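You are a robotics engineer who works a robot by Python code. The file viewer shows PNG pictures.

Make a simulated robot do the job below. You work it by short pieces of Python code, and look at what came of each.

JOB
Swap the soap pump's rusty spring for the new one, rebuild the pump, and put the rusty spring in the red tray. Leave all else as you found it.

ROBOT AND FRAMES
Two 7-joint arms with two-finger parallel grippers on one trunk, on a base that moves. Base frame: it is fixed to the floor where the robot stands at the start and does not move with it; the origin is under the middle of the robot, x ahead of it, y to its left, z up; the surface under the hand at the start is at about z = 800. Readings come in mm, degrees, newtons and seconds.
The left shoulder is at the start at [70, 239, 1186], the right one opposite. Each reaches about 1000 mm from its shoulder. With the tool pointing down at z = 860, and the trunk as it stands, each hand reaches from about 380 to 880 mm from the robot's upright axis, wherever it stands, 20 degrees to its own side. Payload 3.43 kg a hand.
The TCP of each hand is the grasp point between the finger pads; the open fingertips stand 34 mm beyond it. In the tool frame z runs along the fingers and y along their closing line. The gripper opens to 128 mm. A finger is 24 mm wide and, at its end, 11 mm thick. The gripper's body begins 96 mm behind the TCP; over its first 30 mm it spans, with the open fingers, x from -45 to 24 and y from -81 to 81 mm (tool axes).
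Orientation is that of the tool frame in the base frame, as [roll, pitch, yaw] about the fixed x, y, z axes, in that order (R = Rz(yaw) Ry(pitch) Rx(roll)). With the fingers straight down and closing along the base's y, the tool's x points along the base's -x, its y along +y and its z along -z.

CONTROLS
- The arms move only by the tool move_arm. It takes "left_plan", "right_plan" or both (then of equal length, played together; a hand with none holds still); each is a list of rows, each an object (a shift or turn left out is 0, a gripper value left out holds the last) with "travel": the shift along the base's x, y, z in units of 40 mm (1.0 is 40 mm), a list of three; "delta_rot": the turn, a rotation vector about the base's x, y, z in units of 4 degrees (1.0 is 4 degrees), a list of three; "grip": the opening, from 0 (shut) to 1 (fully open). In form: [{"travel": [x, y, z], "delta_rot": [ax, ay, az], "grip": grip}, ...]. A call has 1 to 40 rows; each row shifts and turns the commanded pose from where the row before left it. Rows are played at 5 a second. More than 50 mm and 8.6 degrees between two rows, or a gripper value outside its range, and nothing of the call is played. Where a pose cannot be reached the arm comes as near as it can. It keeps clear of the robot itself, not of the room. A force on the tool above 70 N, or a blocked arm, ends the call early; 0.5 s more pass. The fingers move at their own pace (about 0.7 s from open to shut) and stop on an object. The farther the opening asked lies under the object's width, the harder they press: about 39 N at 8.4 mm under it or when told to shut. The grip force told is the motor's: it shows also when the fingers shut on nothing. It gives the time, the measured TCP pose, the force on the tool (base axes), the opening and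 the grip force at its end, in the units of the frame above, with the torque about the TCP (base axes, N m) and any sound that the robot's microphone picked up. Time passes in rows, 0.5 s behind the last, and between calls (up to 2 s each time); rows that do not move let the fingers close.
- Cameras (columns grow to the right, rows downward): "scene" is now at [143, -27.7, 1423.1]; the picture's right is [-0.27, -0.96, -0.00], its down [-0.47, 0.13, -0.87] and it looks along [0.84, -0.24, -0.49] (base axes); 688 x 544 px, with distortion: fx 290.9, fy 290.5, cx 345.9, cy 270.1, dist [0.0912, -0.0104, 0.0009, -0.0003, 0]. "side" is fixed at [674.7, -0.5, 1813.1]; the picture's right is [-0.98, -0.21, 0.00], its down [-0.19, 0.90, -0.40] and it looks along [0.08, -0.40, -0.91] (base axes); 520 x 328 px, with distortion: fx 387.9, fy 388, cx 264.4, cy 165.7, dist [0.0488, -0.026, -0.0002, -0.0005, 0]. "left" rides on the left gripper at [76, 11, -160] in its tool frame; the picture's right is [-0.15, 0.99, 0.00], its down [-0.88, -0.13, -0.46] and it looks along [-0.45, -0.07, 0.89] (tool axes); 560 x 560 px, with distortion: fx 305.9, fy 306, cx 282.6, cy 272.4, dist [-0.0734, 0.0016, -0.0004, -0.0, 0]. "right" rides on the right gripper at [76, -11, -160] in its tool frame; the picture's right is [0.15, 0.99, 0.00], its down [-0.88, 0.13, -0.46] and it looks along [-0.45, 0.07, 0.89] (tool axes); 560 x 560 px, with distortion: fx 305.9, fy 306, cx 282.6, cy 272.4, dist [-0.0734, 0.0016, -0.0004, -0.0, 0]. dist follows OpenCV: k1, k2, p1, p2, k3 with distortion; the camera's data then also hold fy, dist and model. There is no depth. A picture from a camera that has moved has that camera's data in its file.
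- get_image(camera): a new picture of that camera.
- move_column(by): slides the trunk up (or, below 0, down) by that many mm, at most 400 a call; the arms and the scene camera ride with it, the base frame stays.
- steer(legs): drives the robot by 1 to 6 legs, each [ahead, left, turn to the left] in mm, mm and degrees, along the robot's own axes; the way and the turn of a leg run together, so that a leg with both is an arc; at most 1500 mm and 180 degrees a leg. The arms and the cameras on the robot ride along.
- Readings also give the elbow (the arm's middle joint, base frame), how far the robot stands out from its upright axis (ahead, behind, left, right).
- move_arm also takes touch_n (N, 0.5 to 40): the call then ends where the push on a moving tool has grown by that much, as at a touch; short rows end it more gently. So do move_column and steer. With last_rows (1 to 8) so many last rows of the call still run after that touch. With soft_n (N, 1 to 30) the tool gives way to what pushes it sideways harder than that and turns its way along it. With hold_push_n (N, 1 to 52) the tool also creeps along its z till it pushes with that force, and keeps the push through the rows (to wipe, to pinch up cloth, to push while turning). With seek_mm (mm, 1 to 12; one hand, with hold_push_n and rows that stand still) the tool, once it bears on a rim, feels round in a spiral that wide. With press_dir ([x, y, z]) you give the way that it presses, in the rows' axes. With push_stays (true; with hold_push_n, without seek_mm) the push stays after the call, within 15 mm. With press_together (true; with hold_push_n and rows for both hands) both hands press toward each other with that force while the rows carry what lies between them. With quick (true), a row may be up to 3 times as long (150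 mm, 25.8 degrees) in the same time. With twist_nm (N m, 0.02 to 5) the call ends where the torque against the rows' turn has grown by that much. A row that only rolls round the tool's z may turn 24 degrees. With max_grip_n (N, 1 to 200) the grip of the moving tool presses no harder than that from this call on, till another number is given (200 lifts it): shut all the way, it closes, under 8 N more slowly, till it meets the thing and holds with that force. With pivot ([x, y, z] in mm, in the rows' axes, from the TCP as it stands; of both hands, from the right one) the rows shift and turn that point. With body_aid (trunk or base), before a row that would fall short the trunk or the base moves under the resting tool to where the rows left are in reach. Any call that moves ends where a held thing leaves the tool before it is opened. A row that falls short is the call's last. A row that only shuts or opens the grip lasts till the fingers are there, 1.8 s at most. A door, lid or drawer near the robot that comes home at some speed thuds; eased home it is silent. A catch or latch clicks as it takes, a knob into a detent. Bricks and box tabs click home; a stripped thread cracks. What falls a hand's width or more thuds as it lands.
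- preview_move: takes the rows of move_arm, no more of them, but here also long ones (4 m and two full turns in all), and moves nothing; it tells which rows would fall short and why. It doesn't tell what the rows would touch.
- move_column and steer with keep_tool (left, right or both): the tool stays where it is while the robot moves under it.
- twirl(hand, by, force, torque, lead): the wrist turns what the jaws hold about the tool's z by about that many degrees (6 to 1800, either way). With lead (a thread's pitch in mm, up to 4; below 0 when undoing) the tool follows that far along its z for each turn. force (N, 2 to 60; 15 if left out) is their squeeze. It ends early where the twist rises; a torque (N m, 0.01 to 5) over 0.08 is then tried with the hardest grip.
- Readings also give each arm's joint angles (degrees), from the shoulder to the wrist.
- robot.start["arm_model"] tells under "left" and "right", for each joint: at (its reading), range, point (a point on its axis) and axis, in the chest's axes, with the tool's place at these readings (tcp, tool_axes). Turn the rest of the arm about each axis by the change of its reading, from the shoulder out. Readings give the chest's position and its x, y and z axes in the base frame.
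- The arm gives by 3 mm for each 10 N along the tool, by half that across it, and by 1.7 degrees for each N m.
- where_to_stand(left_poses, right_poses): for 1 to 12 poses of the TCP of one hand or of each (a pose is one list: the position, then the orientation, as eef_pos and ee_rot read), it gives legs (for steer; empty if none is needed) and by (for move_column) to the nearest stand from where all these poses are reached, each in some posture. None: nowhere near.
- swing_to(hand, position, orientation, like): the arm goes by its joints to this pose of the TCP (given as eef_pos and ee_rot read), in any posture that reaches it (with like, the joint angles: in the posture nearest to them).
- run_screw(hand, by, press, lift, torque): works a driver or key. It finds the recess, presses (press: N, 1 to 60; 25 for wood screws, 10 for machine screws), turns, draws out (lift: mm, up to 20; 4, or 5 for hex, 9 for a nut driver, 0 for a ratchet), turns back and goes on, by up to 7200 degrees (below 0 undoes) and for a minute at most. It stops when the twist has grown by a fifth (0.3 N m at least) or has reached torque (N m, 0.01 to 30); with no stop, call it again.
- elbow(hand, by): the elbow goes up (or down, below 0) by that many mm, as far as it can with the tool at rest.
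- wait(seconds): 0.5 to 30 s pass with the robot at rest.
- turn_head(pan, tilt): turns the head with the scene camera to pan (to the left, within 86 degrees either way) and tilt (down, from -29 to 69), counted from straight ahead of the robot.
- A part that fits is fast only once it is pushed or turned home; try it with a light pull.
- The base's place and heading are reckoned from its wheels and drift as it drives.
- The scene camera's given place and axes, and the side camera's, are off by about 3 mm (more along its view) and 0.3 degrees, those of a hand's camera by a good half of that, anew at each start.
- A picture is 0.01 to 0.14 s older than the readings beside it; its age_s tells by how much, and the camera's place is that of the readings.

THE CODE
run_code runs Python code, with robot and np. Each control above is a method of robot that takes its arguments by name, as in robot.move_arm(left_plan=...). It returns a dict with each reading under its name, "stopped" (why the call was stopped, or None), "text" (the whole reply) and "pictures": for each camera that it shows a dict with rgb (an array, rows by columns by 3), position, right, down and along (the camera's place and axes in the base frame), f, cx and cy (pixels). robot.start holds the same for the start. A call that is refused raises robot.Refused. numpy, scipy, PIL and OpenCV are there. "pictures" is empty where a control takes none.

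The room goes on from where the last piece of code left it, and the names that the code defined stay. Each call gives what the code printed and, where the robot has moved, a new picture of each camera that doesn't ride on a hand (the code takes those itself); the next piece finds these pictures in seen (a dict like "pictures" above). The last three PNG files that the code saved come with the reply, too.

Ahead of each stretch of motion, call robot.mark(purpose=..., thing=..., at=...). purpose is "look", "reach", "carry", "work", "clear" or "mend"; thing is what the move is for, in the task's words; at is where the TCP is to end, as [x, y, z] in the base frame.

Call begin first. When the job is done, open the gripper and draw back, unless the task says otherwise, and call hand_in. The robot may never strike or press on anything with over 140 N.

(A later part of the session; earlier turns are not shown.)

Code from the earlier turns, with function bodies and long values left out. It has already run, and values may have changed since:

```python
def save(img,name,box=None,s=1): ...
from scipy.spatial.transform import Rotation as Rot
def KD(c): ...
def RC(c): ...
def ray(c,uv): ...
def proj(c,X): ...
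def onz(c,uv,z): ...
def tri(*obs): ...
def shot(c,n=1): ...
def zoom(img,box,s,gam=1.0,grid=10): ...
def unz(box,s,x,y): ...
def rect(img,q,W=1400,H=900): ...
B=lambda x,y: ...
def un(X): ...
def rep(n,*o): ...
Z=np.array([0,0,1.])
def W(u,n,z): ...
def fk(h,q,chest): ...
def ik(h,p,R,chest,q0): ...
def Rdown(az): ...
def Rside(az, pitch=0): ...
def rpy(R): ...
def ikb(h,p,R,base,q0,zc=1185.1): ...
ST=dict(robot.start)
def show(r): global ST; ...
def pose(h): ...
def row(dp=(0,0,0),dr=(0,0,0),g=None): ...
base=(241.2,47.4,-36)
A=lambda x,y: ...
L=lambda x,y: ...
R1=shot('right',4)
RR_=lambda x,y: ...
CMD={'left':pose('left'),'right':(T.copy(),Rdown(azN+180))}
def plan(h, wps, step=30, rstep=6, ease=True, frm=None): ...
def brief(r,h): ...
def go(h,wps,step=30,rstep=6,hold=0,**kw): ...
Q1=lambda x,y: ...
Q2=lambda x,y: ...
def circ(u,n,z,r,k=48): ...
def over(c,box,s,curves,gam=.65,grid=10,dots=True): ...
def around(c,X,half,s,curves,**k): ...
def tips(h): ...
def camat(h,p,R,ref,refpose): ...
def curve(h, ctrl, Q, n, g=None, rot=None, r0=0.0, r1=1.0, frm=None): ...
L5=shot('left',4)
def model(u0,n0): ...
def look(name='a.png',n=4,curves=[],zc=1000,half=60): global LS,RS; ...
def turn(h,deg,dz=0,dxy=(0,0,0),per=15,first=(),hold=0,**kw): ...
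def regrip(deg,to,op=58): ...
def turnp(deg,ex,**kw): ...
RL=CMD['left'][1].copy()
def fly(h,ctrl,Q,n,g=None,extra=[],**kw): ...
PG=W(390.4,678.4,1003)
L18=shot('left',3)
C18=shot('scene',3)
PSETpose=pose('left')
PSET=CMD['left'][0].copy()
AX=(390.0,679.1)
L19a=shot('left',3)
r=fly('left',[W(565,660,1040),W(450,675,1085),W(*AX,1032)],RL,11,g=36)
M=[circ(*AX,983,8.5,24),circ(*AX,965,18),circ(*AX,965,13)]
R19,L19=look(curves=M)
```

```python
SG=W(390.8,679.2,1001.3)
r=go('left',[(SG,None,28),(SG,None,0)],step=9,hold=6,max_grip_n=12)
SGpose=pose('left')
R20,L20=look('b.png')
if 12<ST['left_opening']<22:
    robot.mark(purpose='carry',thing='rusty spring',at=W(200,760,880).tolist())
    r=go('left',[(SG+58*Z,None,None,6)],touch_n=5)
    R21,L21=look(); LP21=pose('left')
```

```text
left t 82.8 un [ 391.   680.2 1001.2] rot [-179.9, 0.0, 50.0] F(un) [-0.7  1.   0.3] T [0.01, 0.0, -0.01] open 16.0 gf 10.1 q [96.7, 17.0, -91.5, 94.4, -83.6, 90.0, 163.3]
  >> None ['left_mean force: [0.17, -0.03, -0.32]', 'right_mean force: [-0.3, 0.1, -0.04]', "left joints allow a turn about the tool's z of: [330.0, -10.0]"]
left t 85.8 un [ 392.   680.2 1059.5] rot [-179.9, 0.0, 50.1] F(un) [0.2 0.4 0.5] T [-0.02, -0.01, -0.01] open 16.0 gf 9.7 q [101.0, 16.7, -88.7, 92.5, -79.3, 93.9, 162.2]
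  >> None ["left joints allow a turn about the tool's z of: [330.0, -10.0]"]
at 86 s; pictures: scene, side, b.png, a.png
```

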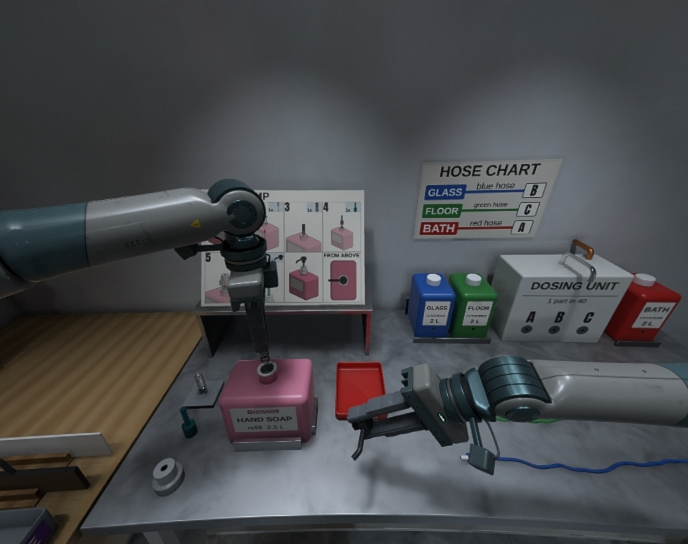

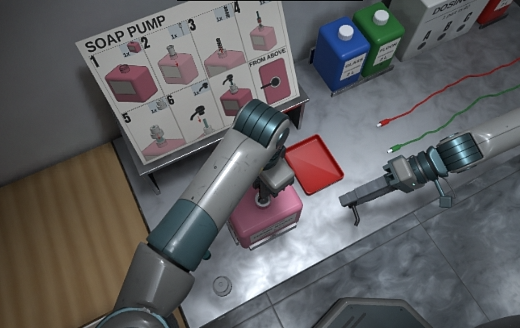

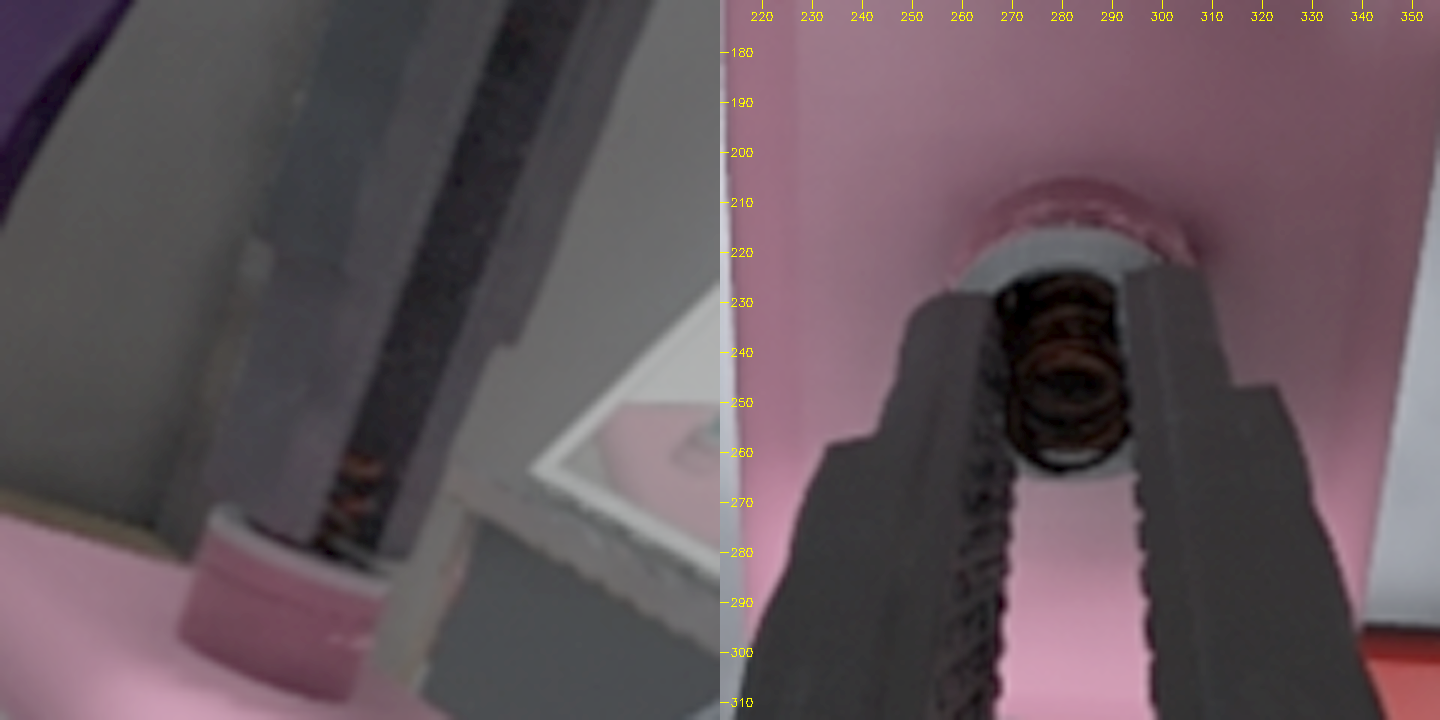

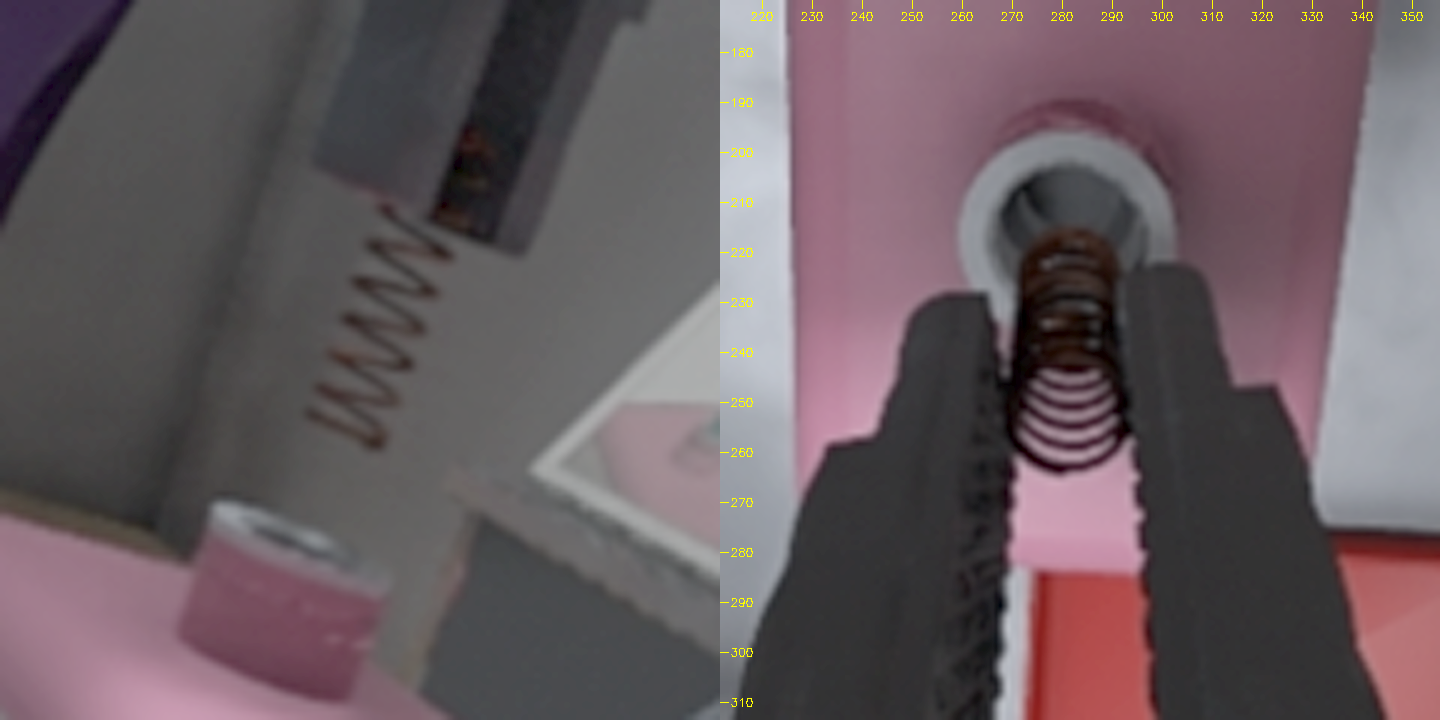

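```python
print([un(onz(R1,p,820)) for p in [(204,172),(279,182),(268,268),(199,260)]])
print([un(onz(seen['scene'],p,820)) for p in [(336,362),(382,362)]])
RT=Rot.from_rotvec(RL[:,1]*25,degrees=True).as_matrix()@RL
TP=W(195,752,890)
rows,end,pts=curve('left',[W(260,745,1080),W(195,752,1010),TP],RT,13)
print(robot.preview_move(left_plan=rows+[row(-25*Z)])['text'])
print(ikb('left',TP-20*Z,RT,base,ST['left_joint angles']))
print('left body',[un(TP-20*Z+RT@np.array(x)) for x in [(-45,81,-96),(-45,-81,-96),(24,-81,-96),(-45,-81,-160),(100,11,-140)]])
pr,Rr=pose('right'); print('right body',[un(pr+Rr@np.array(x)) for x in [(-12,30,34),(-45,81,-96),(-45,-81,-96),(-45,81,-160)]])
print([un(p) for p in pts])
```

```text
[array([136.8, 675.6, 820. ]), array([254.8, 674.3, 820. ]), array([256.7, 826.2, 820. ]), array([133.6, 828.6, 820. ])]
[array([256.2, 829.7, 820. ]), array([131.4, 829.8, 820. ])]
left hand would fall short: row 10, 11, 12, 13 (row 10: joint 2 at its end (1 is at the shoulder); short by 17.0 mm and 1.0 degrees; no clear posture reaches the last pose from here; it does with the base 0.0 mm ahead and -100.0 to the left; it does with the tool turned by [-14.0, -1.0, -4.0] degrees about the base axes; with body_aid the robot looks for a place from which the rows are in reach)
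(array([  79.,  -23.,  -90.,   47., -110.,  106.,  155.]), np.float64(22.0), array([ 381.9,  528.5, 1116. ]))
left body [array([131.8, 847.9, 938. ]), array([ 98.9, 689.3, 938. ]), array([160.1, 676.5, 967.1]), array([ 72.4, 694.8, 996. ]), array([ 228. ,  756.4, 1039.1])]
right body [array([227.2, 608.8, 939.7]), array([ 144.7,  625.6, 1056. ]), array([ 53.9, 606.1, 923.3]), array([  93.4,  615. , 1092.7])]
[array([ 390.8,  679.2, 1059.3]), array([ 376.2,  686.4, 1061.3]), array([ 355.2,  696.4, 1062.8]), array([ 330.2,  707.7, 1062.2]), array([ 303.7,  718.9, 1058.2]), array([ 277.8,  728.8, 1049.5]), array([ 254.3,  737. , 1036. ]), array([ 234.4,  743.1, 1017.7]), array([218.8, 747.2, 995.7]), array([207.6, 749.8, 971.2]), array([200.5, 751.2, 946.2]), array([196.8, 751.8, 922.9]), array([195.3, 752. , 903.4]), array([195., 752., 890.])]
at 86 s; pictures: scene, side
```

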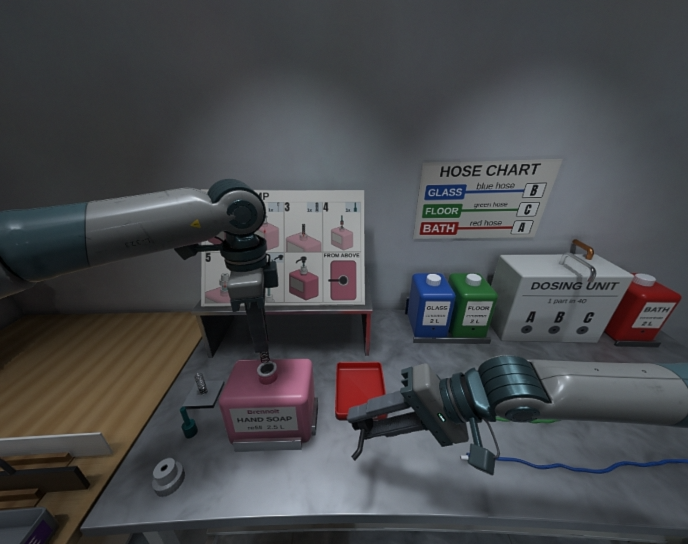

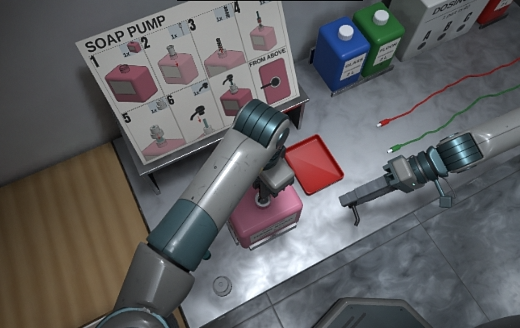

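```python
RT=Rot.from_rotvec(-RL[:,1]*22,degrees=True).as_matrix()@RL
TP=W(192,758,886)
ctrl=[W(250,750,1075),W(192,758,1010),TP]
rows,end,pts=curve('left',ctrl,RT,13)
t=robot.preview_move(left_plan=rows+[row(-18*Z)])['text']; print(t)
if t.startswith('every row'):
    robot.mark(purpose='carry',thing='rusty spring',at=(TP-13*Z).tolist())
    r=fly('left',ctrl,RT,13)
    if not r['stopped']:
        r=go('left',[(TP-15*Z,None,None,1.5)],touch_n=2)
    L22=shot('left',3); D22=shot('side',3)
    save(np.hstack([over(L22,(160,100,400,340),3,[]),around(D22,W(195,752,820),45,8,[])]),'a.png')
```

```text
every row is in reach
left t 89.0 un [192.  757.2 887.1] rot [-179.8, 22.0, 50.3] F(un) [ 1.1  0.  -0.5] T [-0.01, -0.04, -0.04] open 16.0 gf 10.1 q [81.6, -0.7, -89.8, 72.7, -90.0, 67.3, 157.8]
  >> None ["left joints allow a turn about the tool's z of: [320.0, -10.0]"]
left t 91.6 un [191.3 758.1 875.8] rot [-179.7, 22.0, 50.3] F(un) [-1.  -0.2  0.9] T [-0.02, 0.07, -0.01] open 16.0 gf 9.6 q [80.7, -0.9, -90.1, 72.0, -90.4, 66.6, 157.3]
  >> stopped in row 10 (left hand): the force on the tool changed by as much as was asked; the commanded pose now lies on the row's line, as far along as the tool got ["left joints allow a turn about the tool's z of: [320.0, -10.0]", "stopped in row 10 (left hand): the force on the tool changed by as much as was asked; the commanded pose now lies on the row's line, as far along as the tool got"]
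at 92 s; pictures: scene, side, a.png
```

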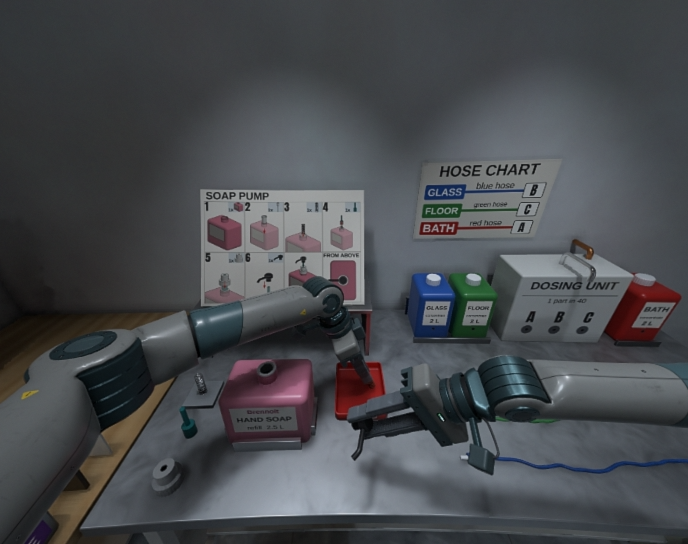

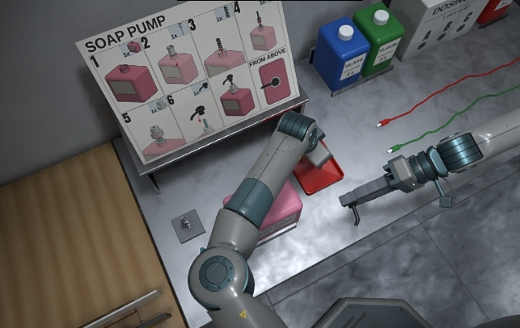

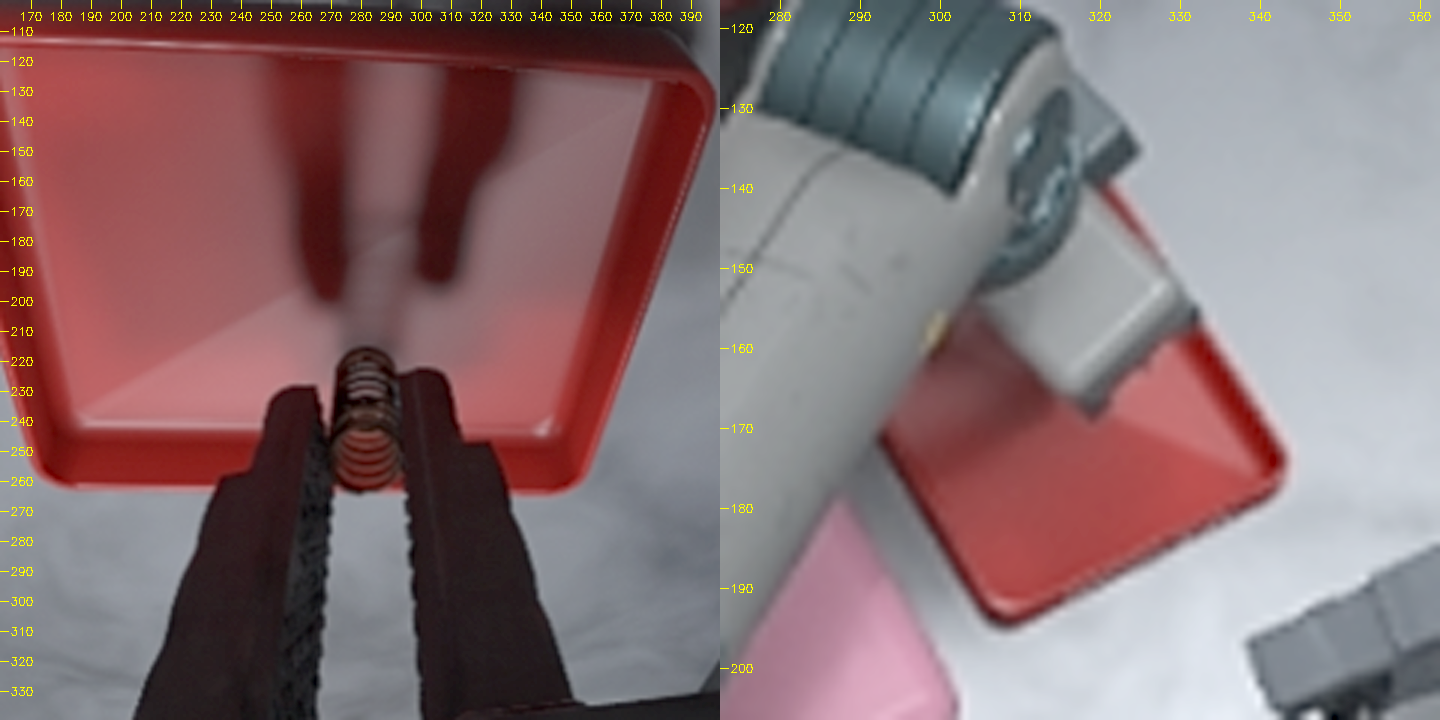

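```python
def fixL(c):
    c=dict(c); c['cx']=c['cx']-1.3; c['cy']=c['cy']-1.0; return c
top=rep('top',(fixL(L18),unz((200,80),3,770,584)),(fixL(L5),unz((380,80),8,1195-720,396)))
bot=rep('bot',(fixL(L18),unz((200,80),3,652,474)),(fixL(L5),unz((380,80),8,1050-720,386)))
print(un(onz(fixL(L18),unz((200,80),3,770,584),861)),un(onz(fixL(L18),unz((200,80),3,652,474),807)))
print('plate',[un(onz(fixL(L18),unz((200,80),3,*p),806)) for p in [(522,305),(834,329),(475,594)]])
su,sn=un(onz(fixL(L18),unz((200,80),3,770,584),861))[:2]
M=[circ(su,sn,861,8,24),circ(su,sn,807,8,24)]; X=W(su,sn,835)
save(np.hstack([around(fixL(L18),X,50,6,M),around(fixL(L19a),X,50,6,M),around(fixL(L5),X,30,10,M)]),'a.png')
```

```text
top [ 915.7 -233.1  869.1] [0.2, 0.2] un [574.8 750.  869.1]
bot [ 915.8 -233.5  815.4] [0.2, 0.2] un [574.6 750.3 815.4]
[570.9 755.3 861. ] [571.7 754.2 807. ]
plate [array([607.7, 716.4, 806. ]), array([608.3, 787.9, 806. ]), array([537.1, 718.2, 806. ])]
at 92 s; pictures: a.png
```

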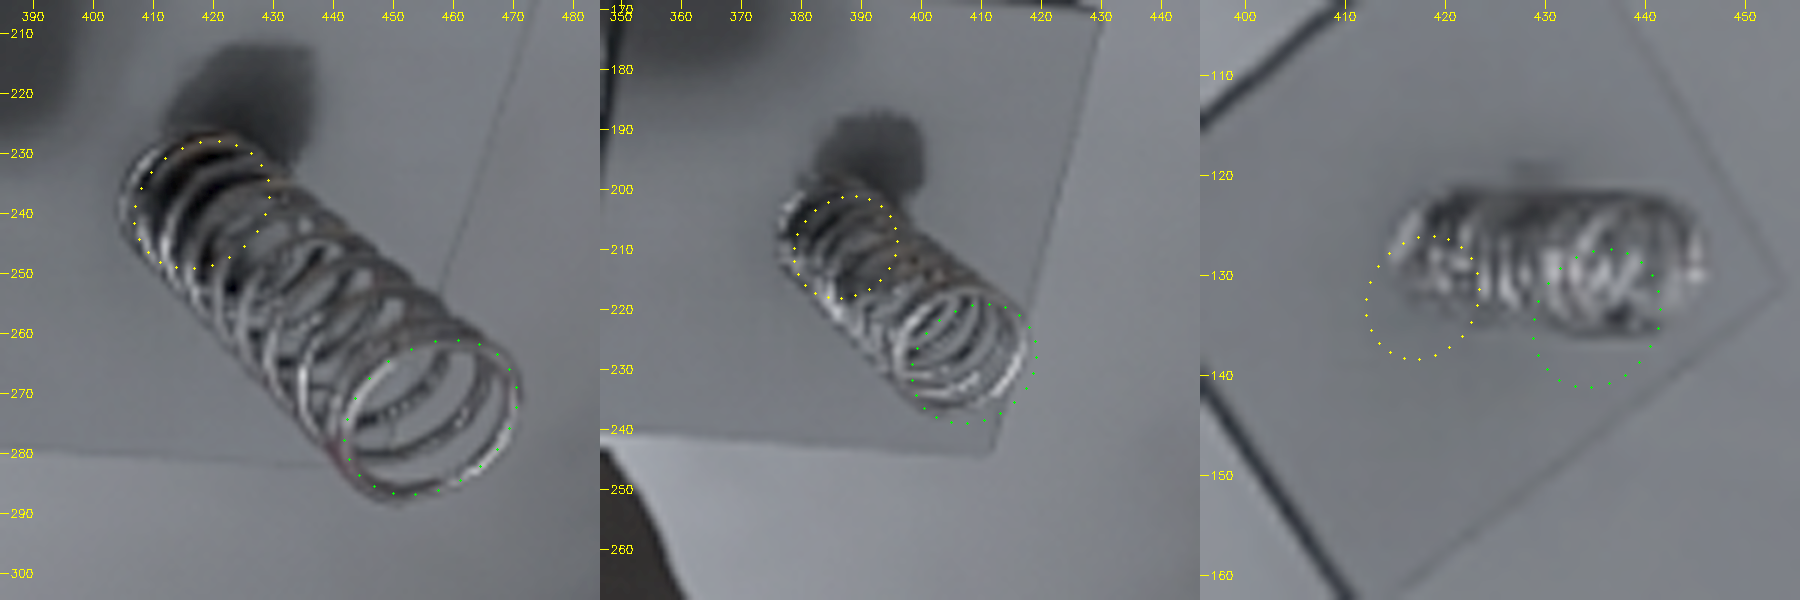

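```python
p=W(191.7,758,875.8); CMD['left']=(p,RT)
robot.mark(purpose='clear',thing='rusty spring',at=(p+45*Z).tolist())
r=go('left',[(p,None,24),(p,None,36),(p+10*Z,None,None),(p+45*Z,None,None,25)])
NS=(574.6,750.2)
robot.mark(purpose='reach',thing='new spring',at=W(*NS,886).tolist())
ctrl=[W(195,758,1110),W(385,755,1060),W(575,750,1120),W(*NS,935)]
rows,end,pts=curve('left',ctrl,RL,19,r1=.55); print([un(x).round().tolist() for x in pts])
r=robot.move_arm(left_plan=rows); brief(r,'left'); CMD['left']=end
L23=shot('left',4); LP23=pose('left'); C23=shot('scene',4); D23=shot('side',3)
M=[circ(*NS,868.5,8,24),circ(*NS,815,8,24)]; X=W(*NS,840)
save(np.hstack([around(fixL(L23),X,50,6,M),around(fixL(L19a),X,50,6,M),around(D23,W(195,752,820),50,6,[])]),'a.png')
```

```text
left t 93.5 un [193.2 755.8 919.7] rot [180.0, 22.0, 50.1] F(un) [ 1.   0.  -0.1] T [0.02, 0.02, -0.02] open 36.1 gf 0.0 q [84.1, -0.2, -88.3, 74.2, -88.7, 69.1, 159.1]
  >> None ["left joints allow a turn about the tool's z of: [330.0, -10.0]"]
[[192.0, 758.0, 921.0], [193.0, 758.0, 938.0], [196.0, 758.0, 960.0], [203.0, 758.0, 983.0], [216.0, 758.0, 1006.0], [234.0, 757.0, 1026.0], [260.0, 757.0, 1043.0], [290.0, 756.0, 1056.0], [326.0, 756.0, 1065.0], [365.0, 755.0, 1070.0], [405.0, 754.0, 1071.0], [443.0, 753.0, 1068.0], [479.0, 752.0, 1062.0], [509.0, 752.0, 1051.0], [534.0, 751.0, 1036.0], [552.0, 751.0, 1017.0], [564.0, 750.0, 995.0], [571.0, 750.0, 973.0], [574.0, 750.0, 952.0], [575.0, 750.0, 935.0]]
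left t 97.9 un [575.3 750.  934.4] rot [-179.8, 0.1, 50.2] F(un) [0.8 0.5 0.3] T [0.01, -0.01, 0.01] open 36.1 gf 0.0 q [90.5, 26.9, -93.2, 76.2, -88.8, 87.1, 135.4]
  >> None ["left joints allow a turn about the tool's z of: [300.0, -30.0]"]
at 98 s; pictures: scene, side, a.png
```

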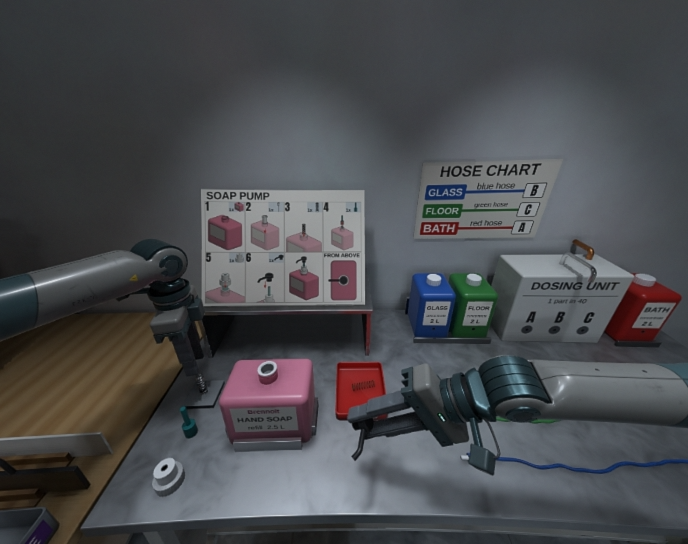

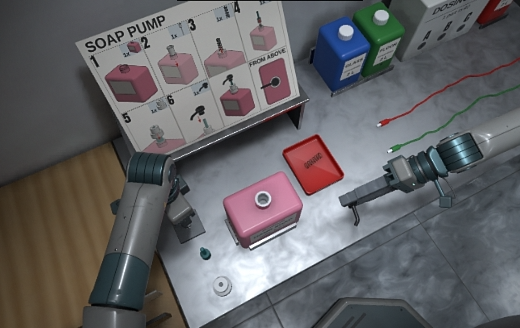

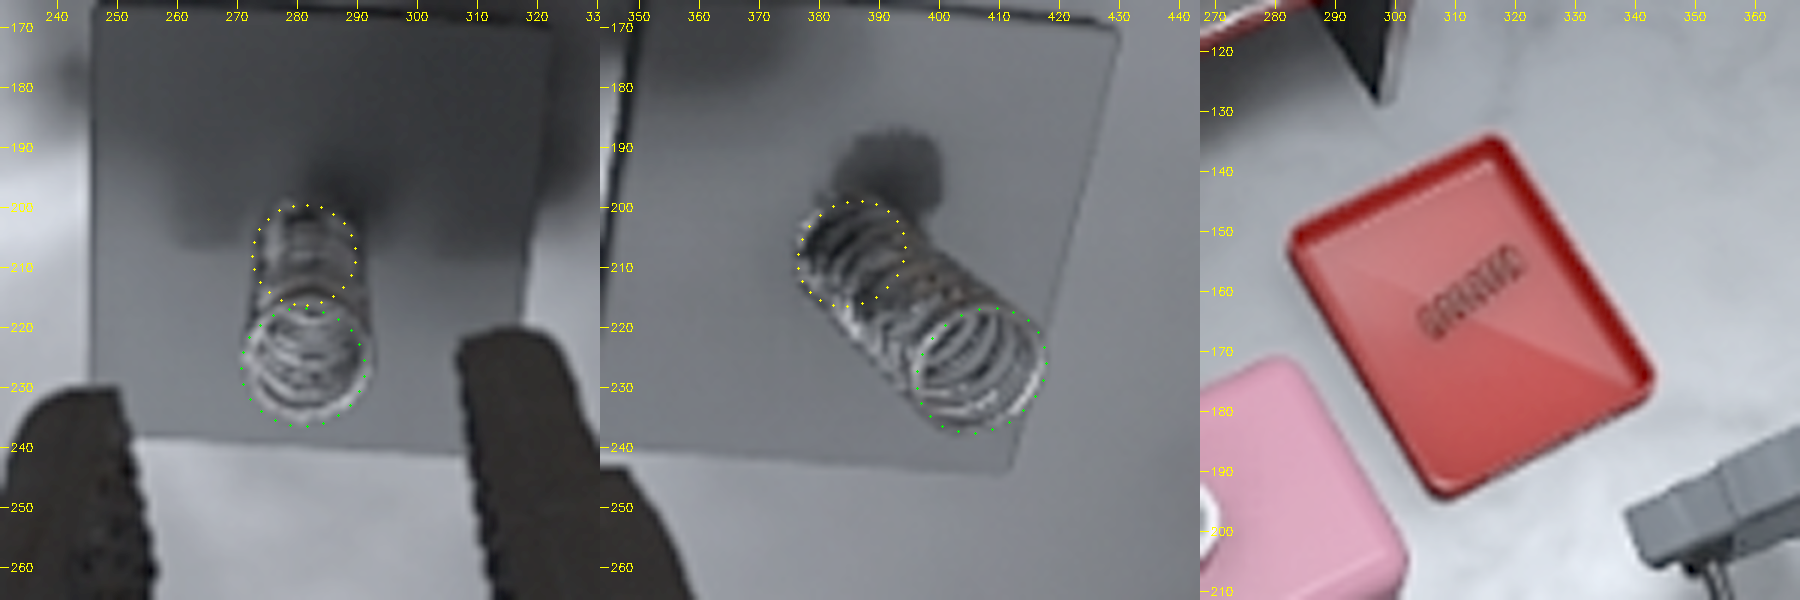

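```python
top=rep('top',(fixL(L18),(456.3,274.3)),(fixL(L23),(282.0,225.6)),(fixL(L19a),(407.0,226.7)))
tu=un(top)
NG=W(tu[0]-0.3,tu[1],tu[2]+20)
r=go('left',[(NG,None,28),(NG,None,0)],step=11,hold=6,max_grip_n=12)
NGpose=pose('left'); L24=shot('left',3)
if 12<ST['left_opening']<22:
    robot.mark(purpose='carry',thing='new spring',at=W(*AX,1002).tolist())
    r=go('left',[(NG+50*Z,None,None,6)],touch_n=5)
L25=shot('left',3)
bx=(240,195,320,275)
save(np.hstack([zoom(c['rgb'],bx,7,.65) for c in (L21,L24,L25)]),'a.png')
```

```text
top [ 916.1 -233.8  867.3] [0.7, 0.6, 0.2] un [574.7 750.8 867.3]
left t 101.7 un [573.6 750.8 887.7] rot [-179.8, -0.2, 50.1] F(un) [-0.1 -0.6  0.6] T [0.01, -0.01, -0.02] open 16.1 gf 11.3 q [86.8, 26.4, -94.4, 75.4, -91.5, 83.7, 135.2]
  >> None ['left_mean force: [0.02, 0.16, 0.08]', 'right_mean force: [0.23, -0.12, -0.54]', "left joints allow a turn about the tool's z of: [300.0, -30.0]"]
left t 104.3 un [574.1 749.8 936.3] rot [-179.9, -0.2, 50.1] F(un) [-0.   0.2 -0.7] T [0.0, -0.01, 0.0] open 16.1 gf 11.5 q [90.4, 26.7, -92.9, 76.2, -89.1, 87.5, 135.5]
  >> None ["left joints allow a turn about the tool's z of: [300.0, -30.0]"]
at 104 s; pictures: scene, side, a.png
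```

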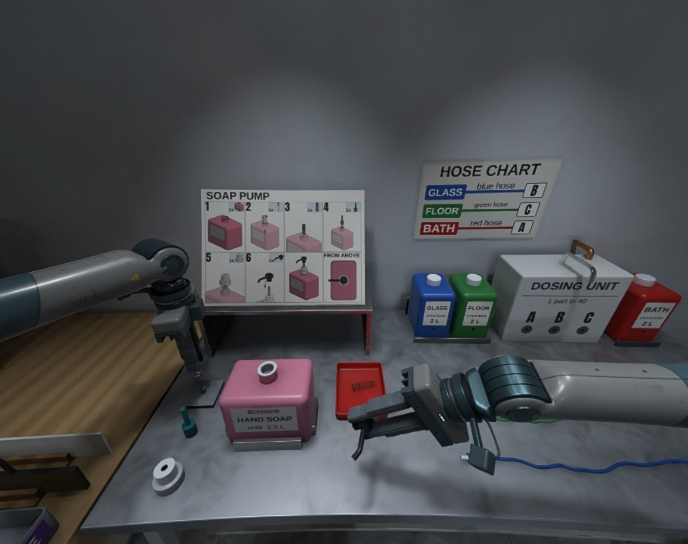

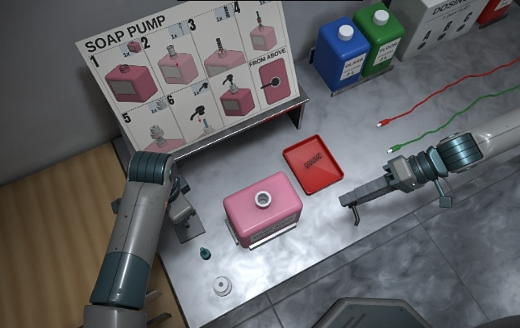

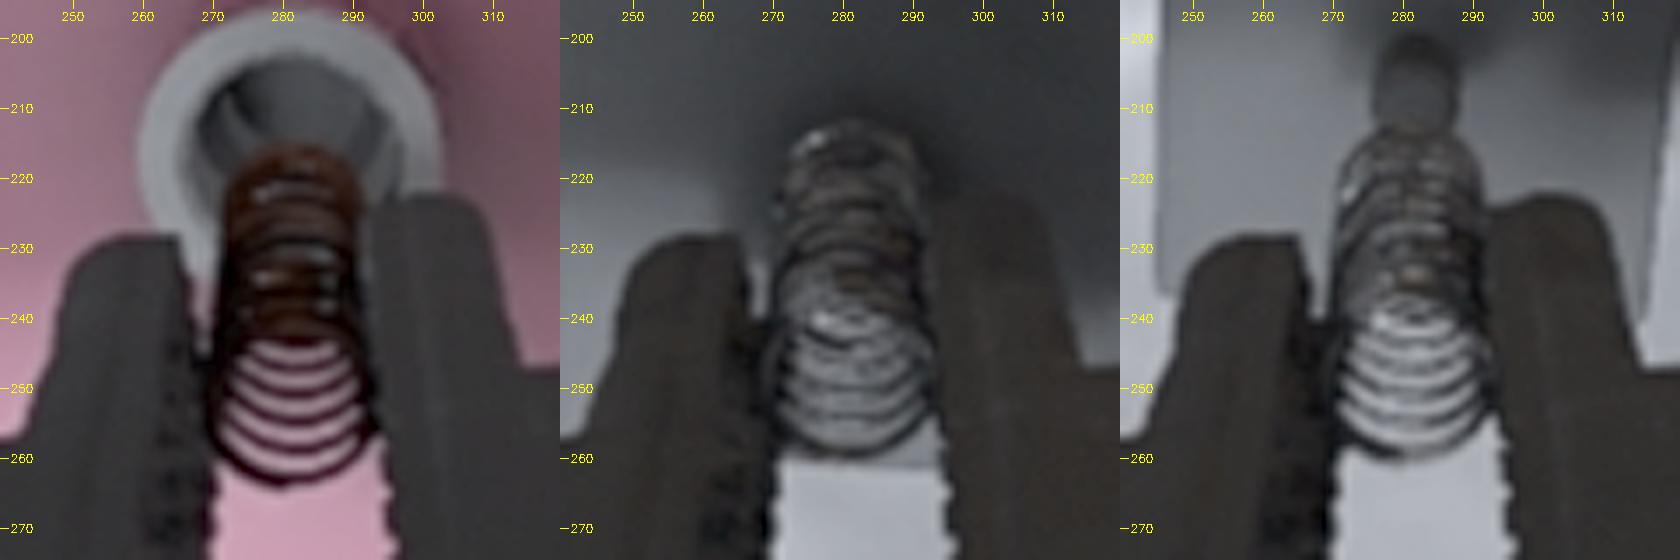

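```python
ctrl=[W(574,750,1070),W(450,700,1095),W(389.4,679.2,1052)]
print([un(x).round().tolist() for x in curve('left',ctrl,RL,13)[2]])
r=fly('left',ctrl,RL,13)
R26,L26=look(); LP26=pose('left')
X=W(390,680,1000)
save(np.hstack([np.rot90(around(c,X,45,8,[],grid=0,gam=.55)) for c in (R21,R26)]),'b.png')
```

```text
[[574.0, 751.0, 937.0], [574.0, 750.0, 952.0], [571.0, 749.0, 972.0], [564.0, 747.0, 995.0], [553.0, 742.0, 1018.0], [537.0, 735.0, 1039.0], [516.0, 727.0, 1054.0], [492.0, 718.0, 1065.0], [468.0, 708.0, 1070.0], [445.0, 700.0, 1071.0], [425.0, 692.0, 1068.0], [408.0, 686.0, 1062.0], [396.0, 682.0, 1057.0], [389.0, 679.0, 1052.0]]
left t 107.4 un [ 389.9  679.4 1052.4] rot [-179.9, 0.0, 50.0] F(un) [-0.3  0.2  0. ] T [0.02, 0.01, 0.01] open 16.1 gf 11.0 q [100.3, 16.7, -88.8, 93.1, -80.0, 93.5, 162.8]
  >> None ["left joints allow a turn about the tool's z of: [330.0, -10.0]"]
at 107 s; pictures: scene, side, a.png, b.png
```

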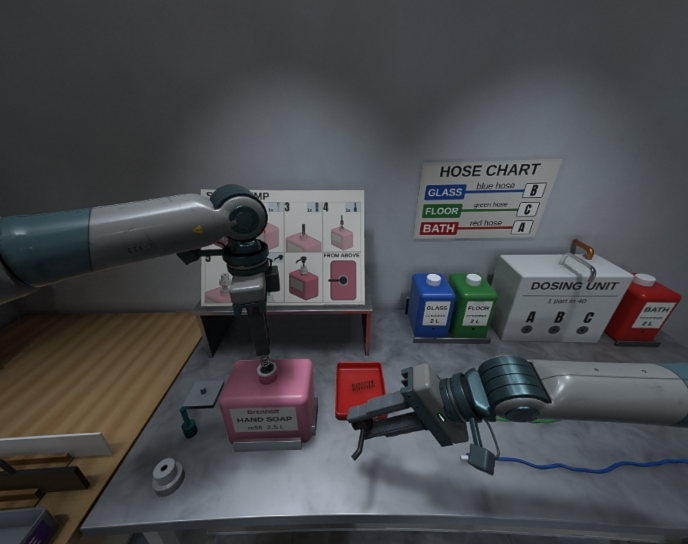

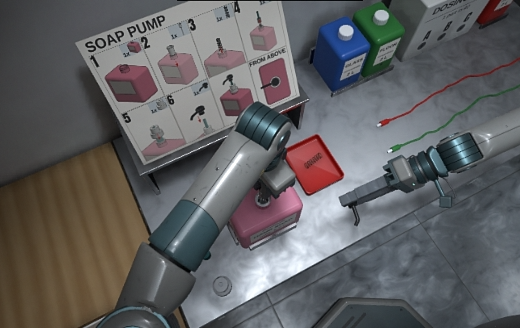

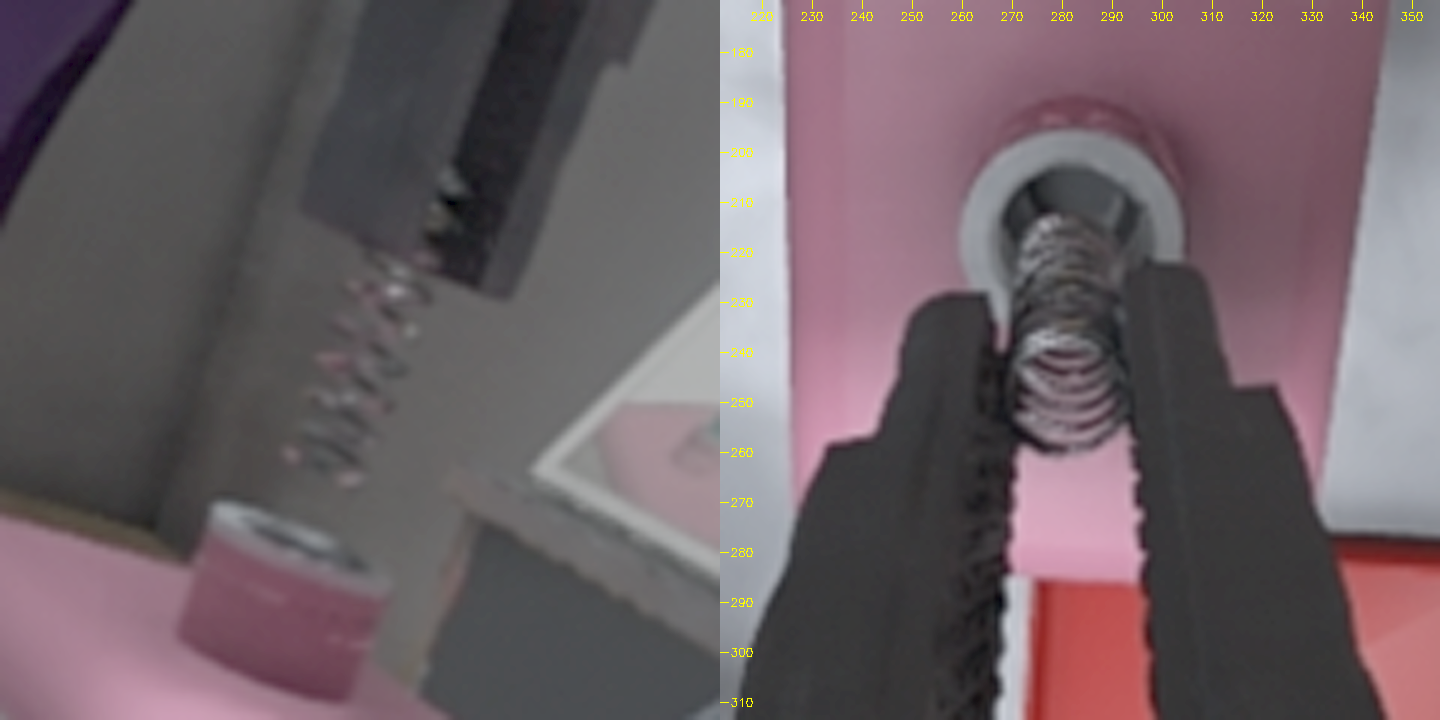

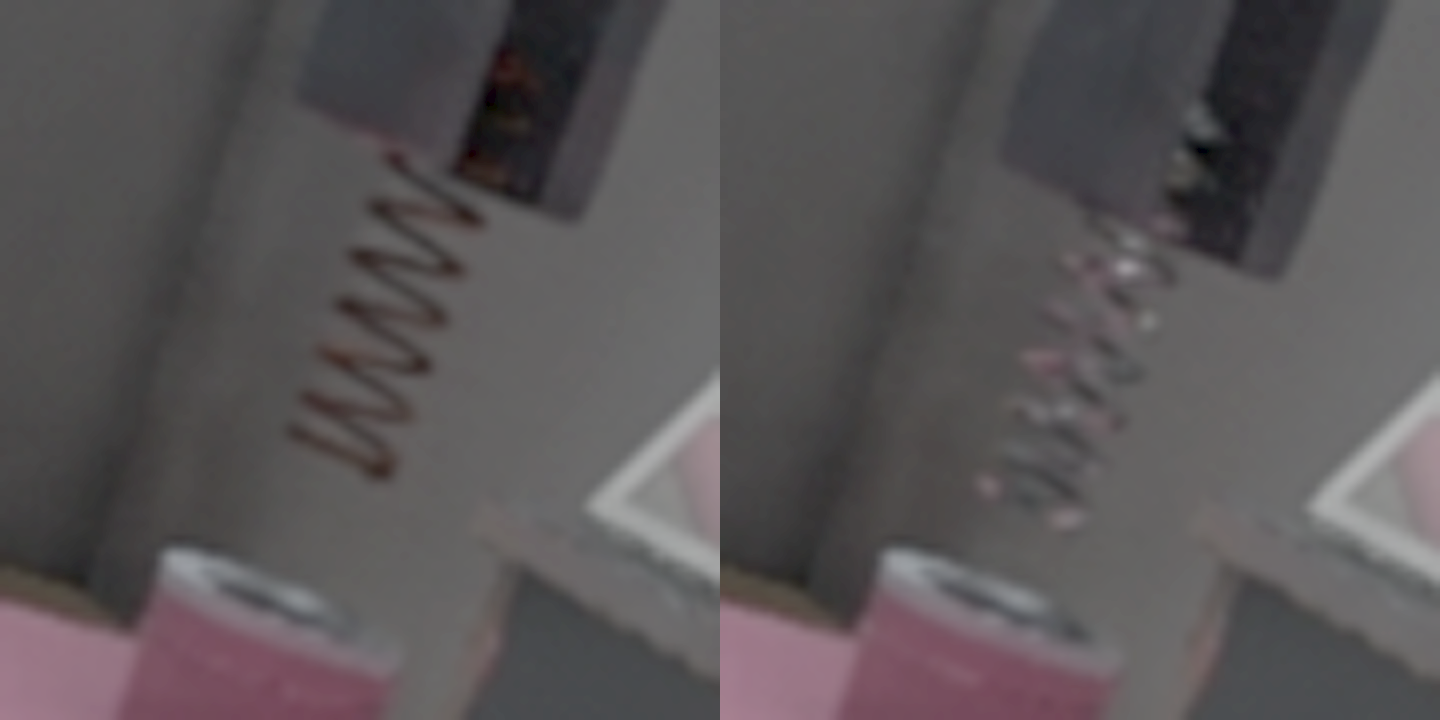

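```python
r=go('left',[(W(388.9,679.4,1040),None,None,5),(W(389.0,679.4,1008),None,None,4),(W(389.0,679.4,999.5),None,None,1.5)],touch_n=2.5)
R27,L27=look(); LP27=pose('left')
save(np.hstack([np.rot90(around(c,W(390,680,975),30,12,[],grid=0,gam=.55)) for c in (R20,R27)]),'b.png')
```

```text
left t 112.0 un [ 389.6  680.1 1001.2] rot [-179.9, 0.1, 50.0] F(un) [-0.9  0.4 -0.3] T [0.02, -0.03, -0.03] open 16.1 gf 10.9 q [96.4, 16.9, -91.0, 94.3, -83.9, 90.2, 163.4]
  >> stopped in row 20 (left hand): the force on the tool changed by as much as was asked; the commanded pose now lies on the row's line, as far along as the tool got ["left joints allow a turn about the tool's z of: [330.0, -10.0]", "stopped in row 20 (left hand): the force on the tool changed by as much as was asked; the commanded pose now lies on the row's line, as far along as the tool got"]
at 112 s; pictures: scene, side, a.png, b.png
```

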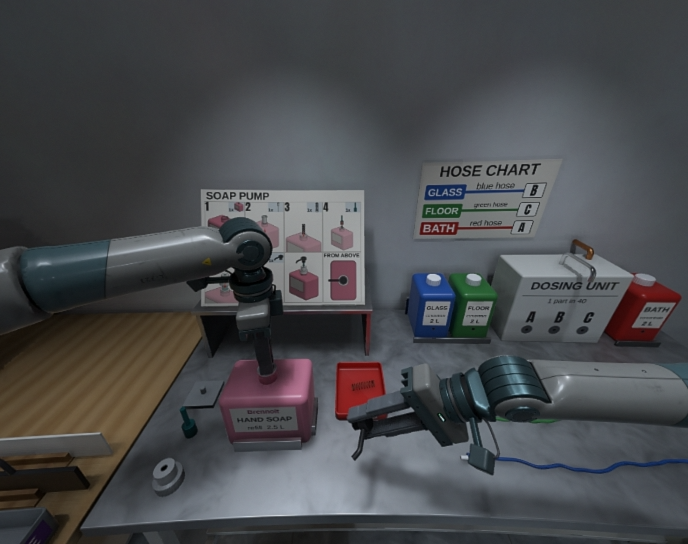

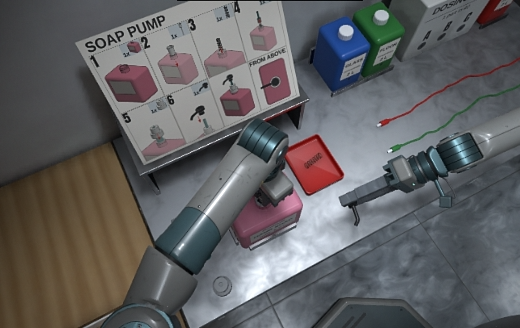

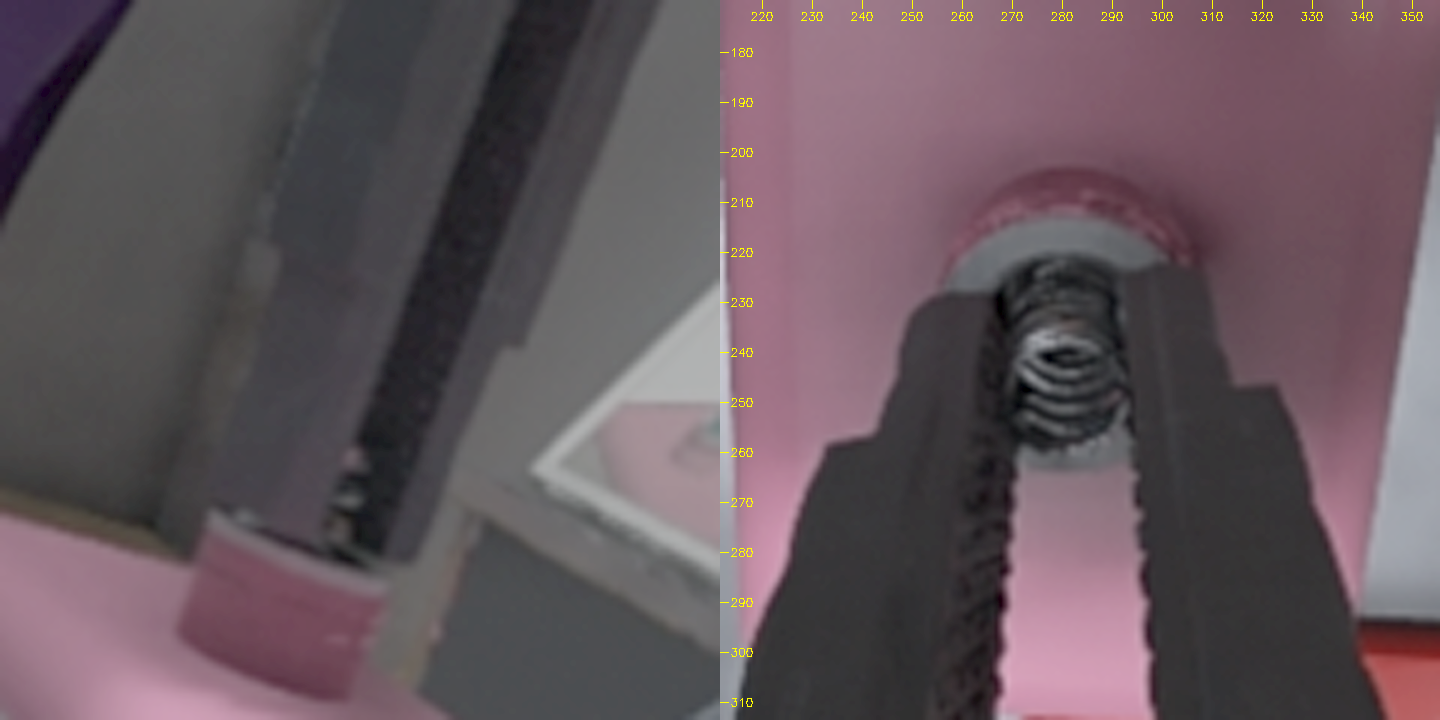

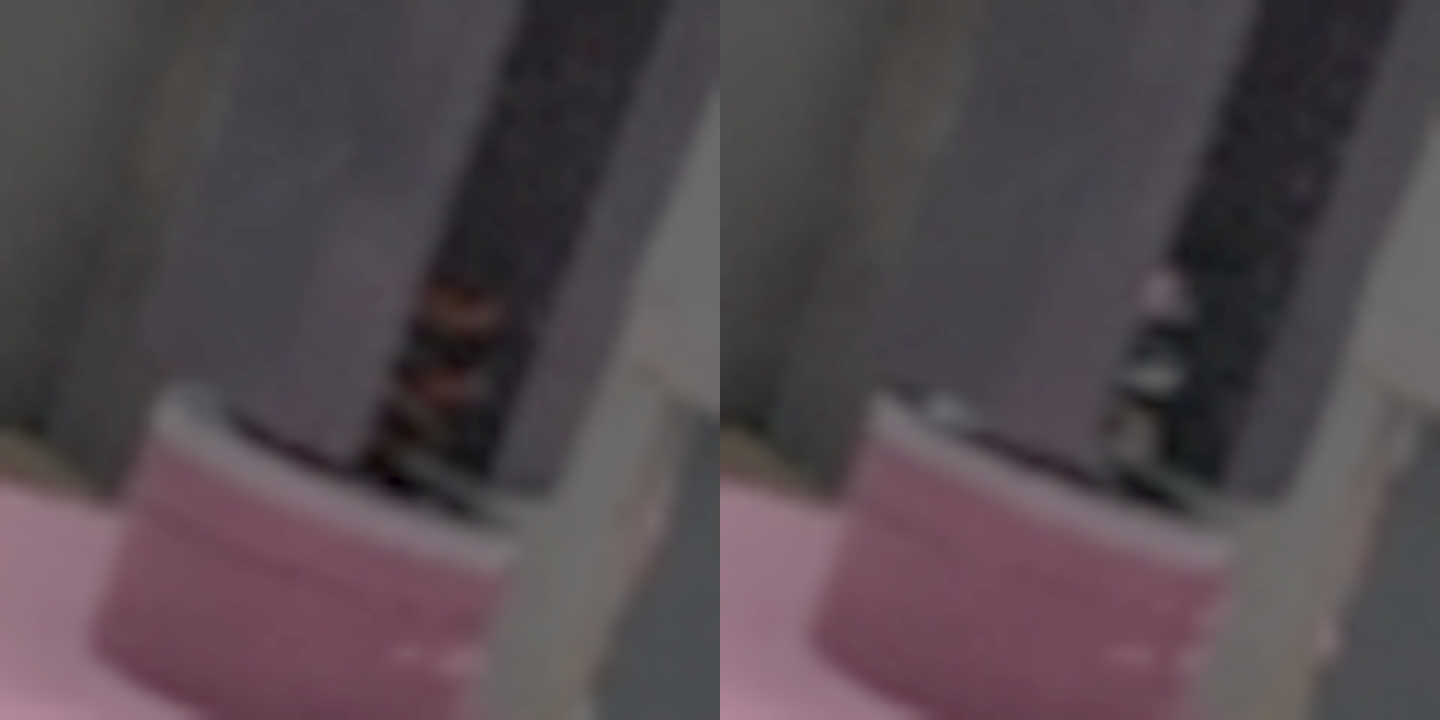

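```python
p=W(389.0,679.4,1001.0); CMD['left']=(p,RL)
robot.mark(purpose='clear',thing='new spring',at=(p+32*Z).tolist())
r=go('left',[(p,None,26),(p+2*Z,None,40),(p+12*Z,None,None),(p+32*Z,None,None)])
L28=shot('left',3)
robot.mark(purpose='reach',thing='piston',at=PSETpose[0].tolist())
r=fly('left',[W(450,675,1075),W(565.6,659.6,1040),W(565.6,659.6,922)],RL,11,g=42)
L29=shot('left',3); R29=shot('right',4); LP29=pose('left')
bx=(240,180,320,260)
save(np.vstack([np.hstack([np.rot90(around(c,W(390,680,975),28,10,[],grid=0,gam=.55)) for c in (R19,R29)]+[zoom(L28['rgb'],bx,7,.65)]),np.hstack([zoom(c['rgb'],bx,7,.65) for c in (L19a,L29,L19)])]),'a.png')
```

```text
left t 113.4 un [ 388.5  678.2 1032.6] rot [-179.8, 0.0, 50.0] F(un) [ 0.2 -0.4 -0.2] T [0.01, 0.01, 0.0] open 40.5 gf 0.1 q [98.7, 16.7, -89.5, 93.6, -81.5, 92.3, 163.2]
  >> None ["left joints allow a turn about the tool's z of: [330.0, -10.0]"]
left t 116.3 un [566.1 659.8 922.1] rot [-179.8, 0.0, 50.0] F(un) [-0.5  0.2  0.1] T [0.05, -0.01, -0.03] open 40.5 gf 0.0 q [89.1, 36.3, -92.9, 98.1, -91.2, 86.6, 147.9]
  >> None ["left joints allow a turn about the tool's z of: [320.0, -20.0]"]
at 116 s; pictures: scene, side, a.png
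```

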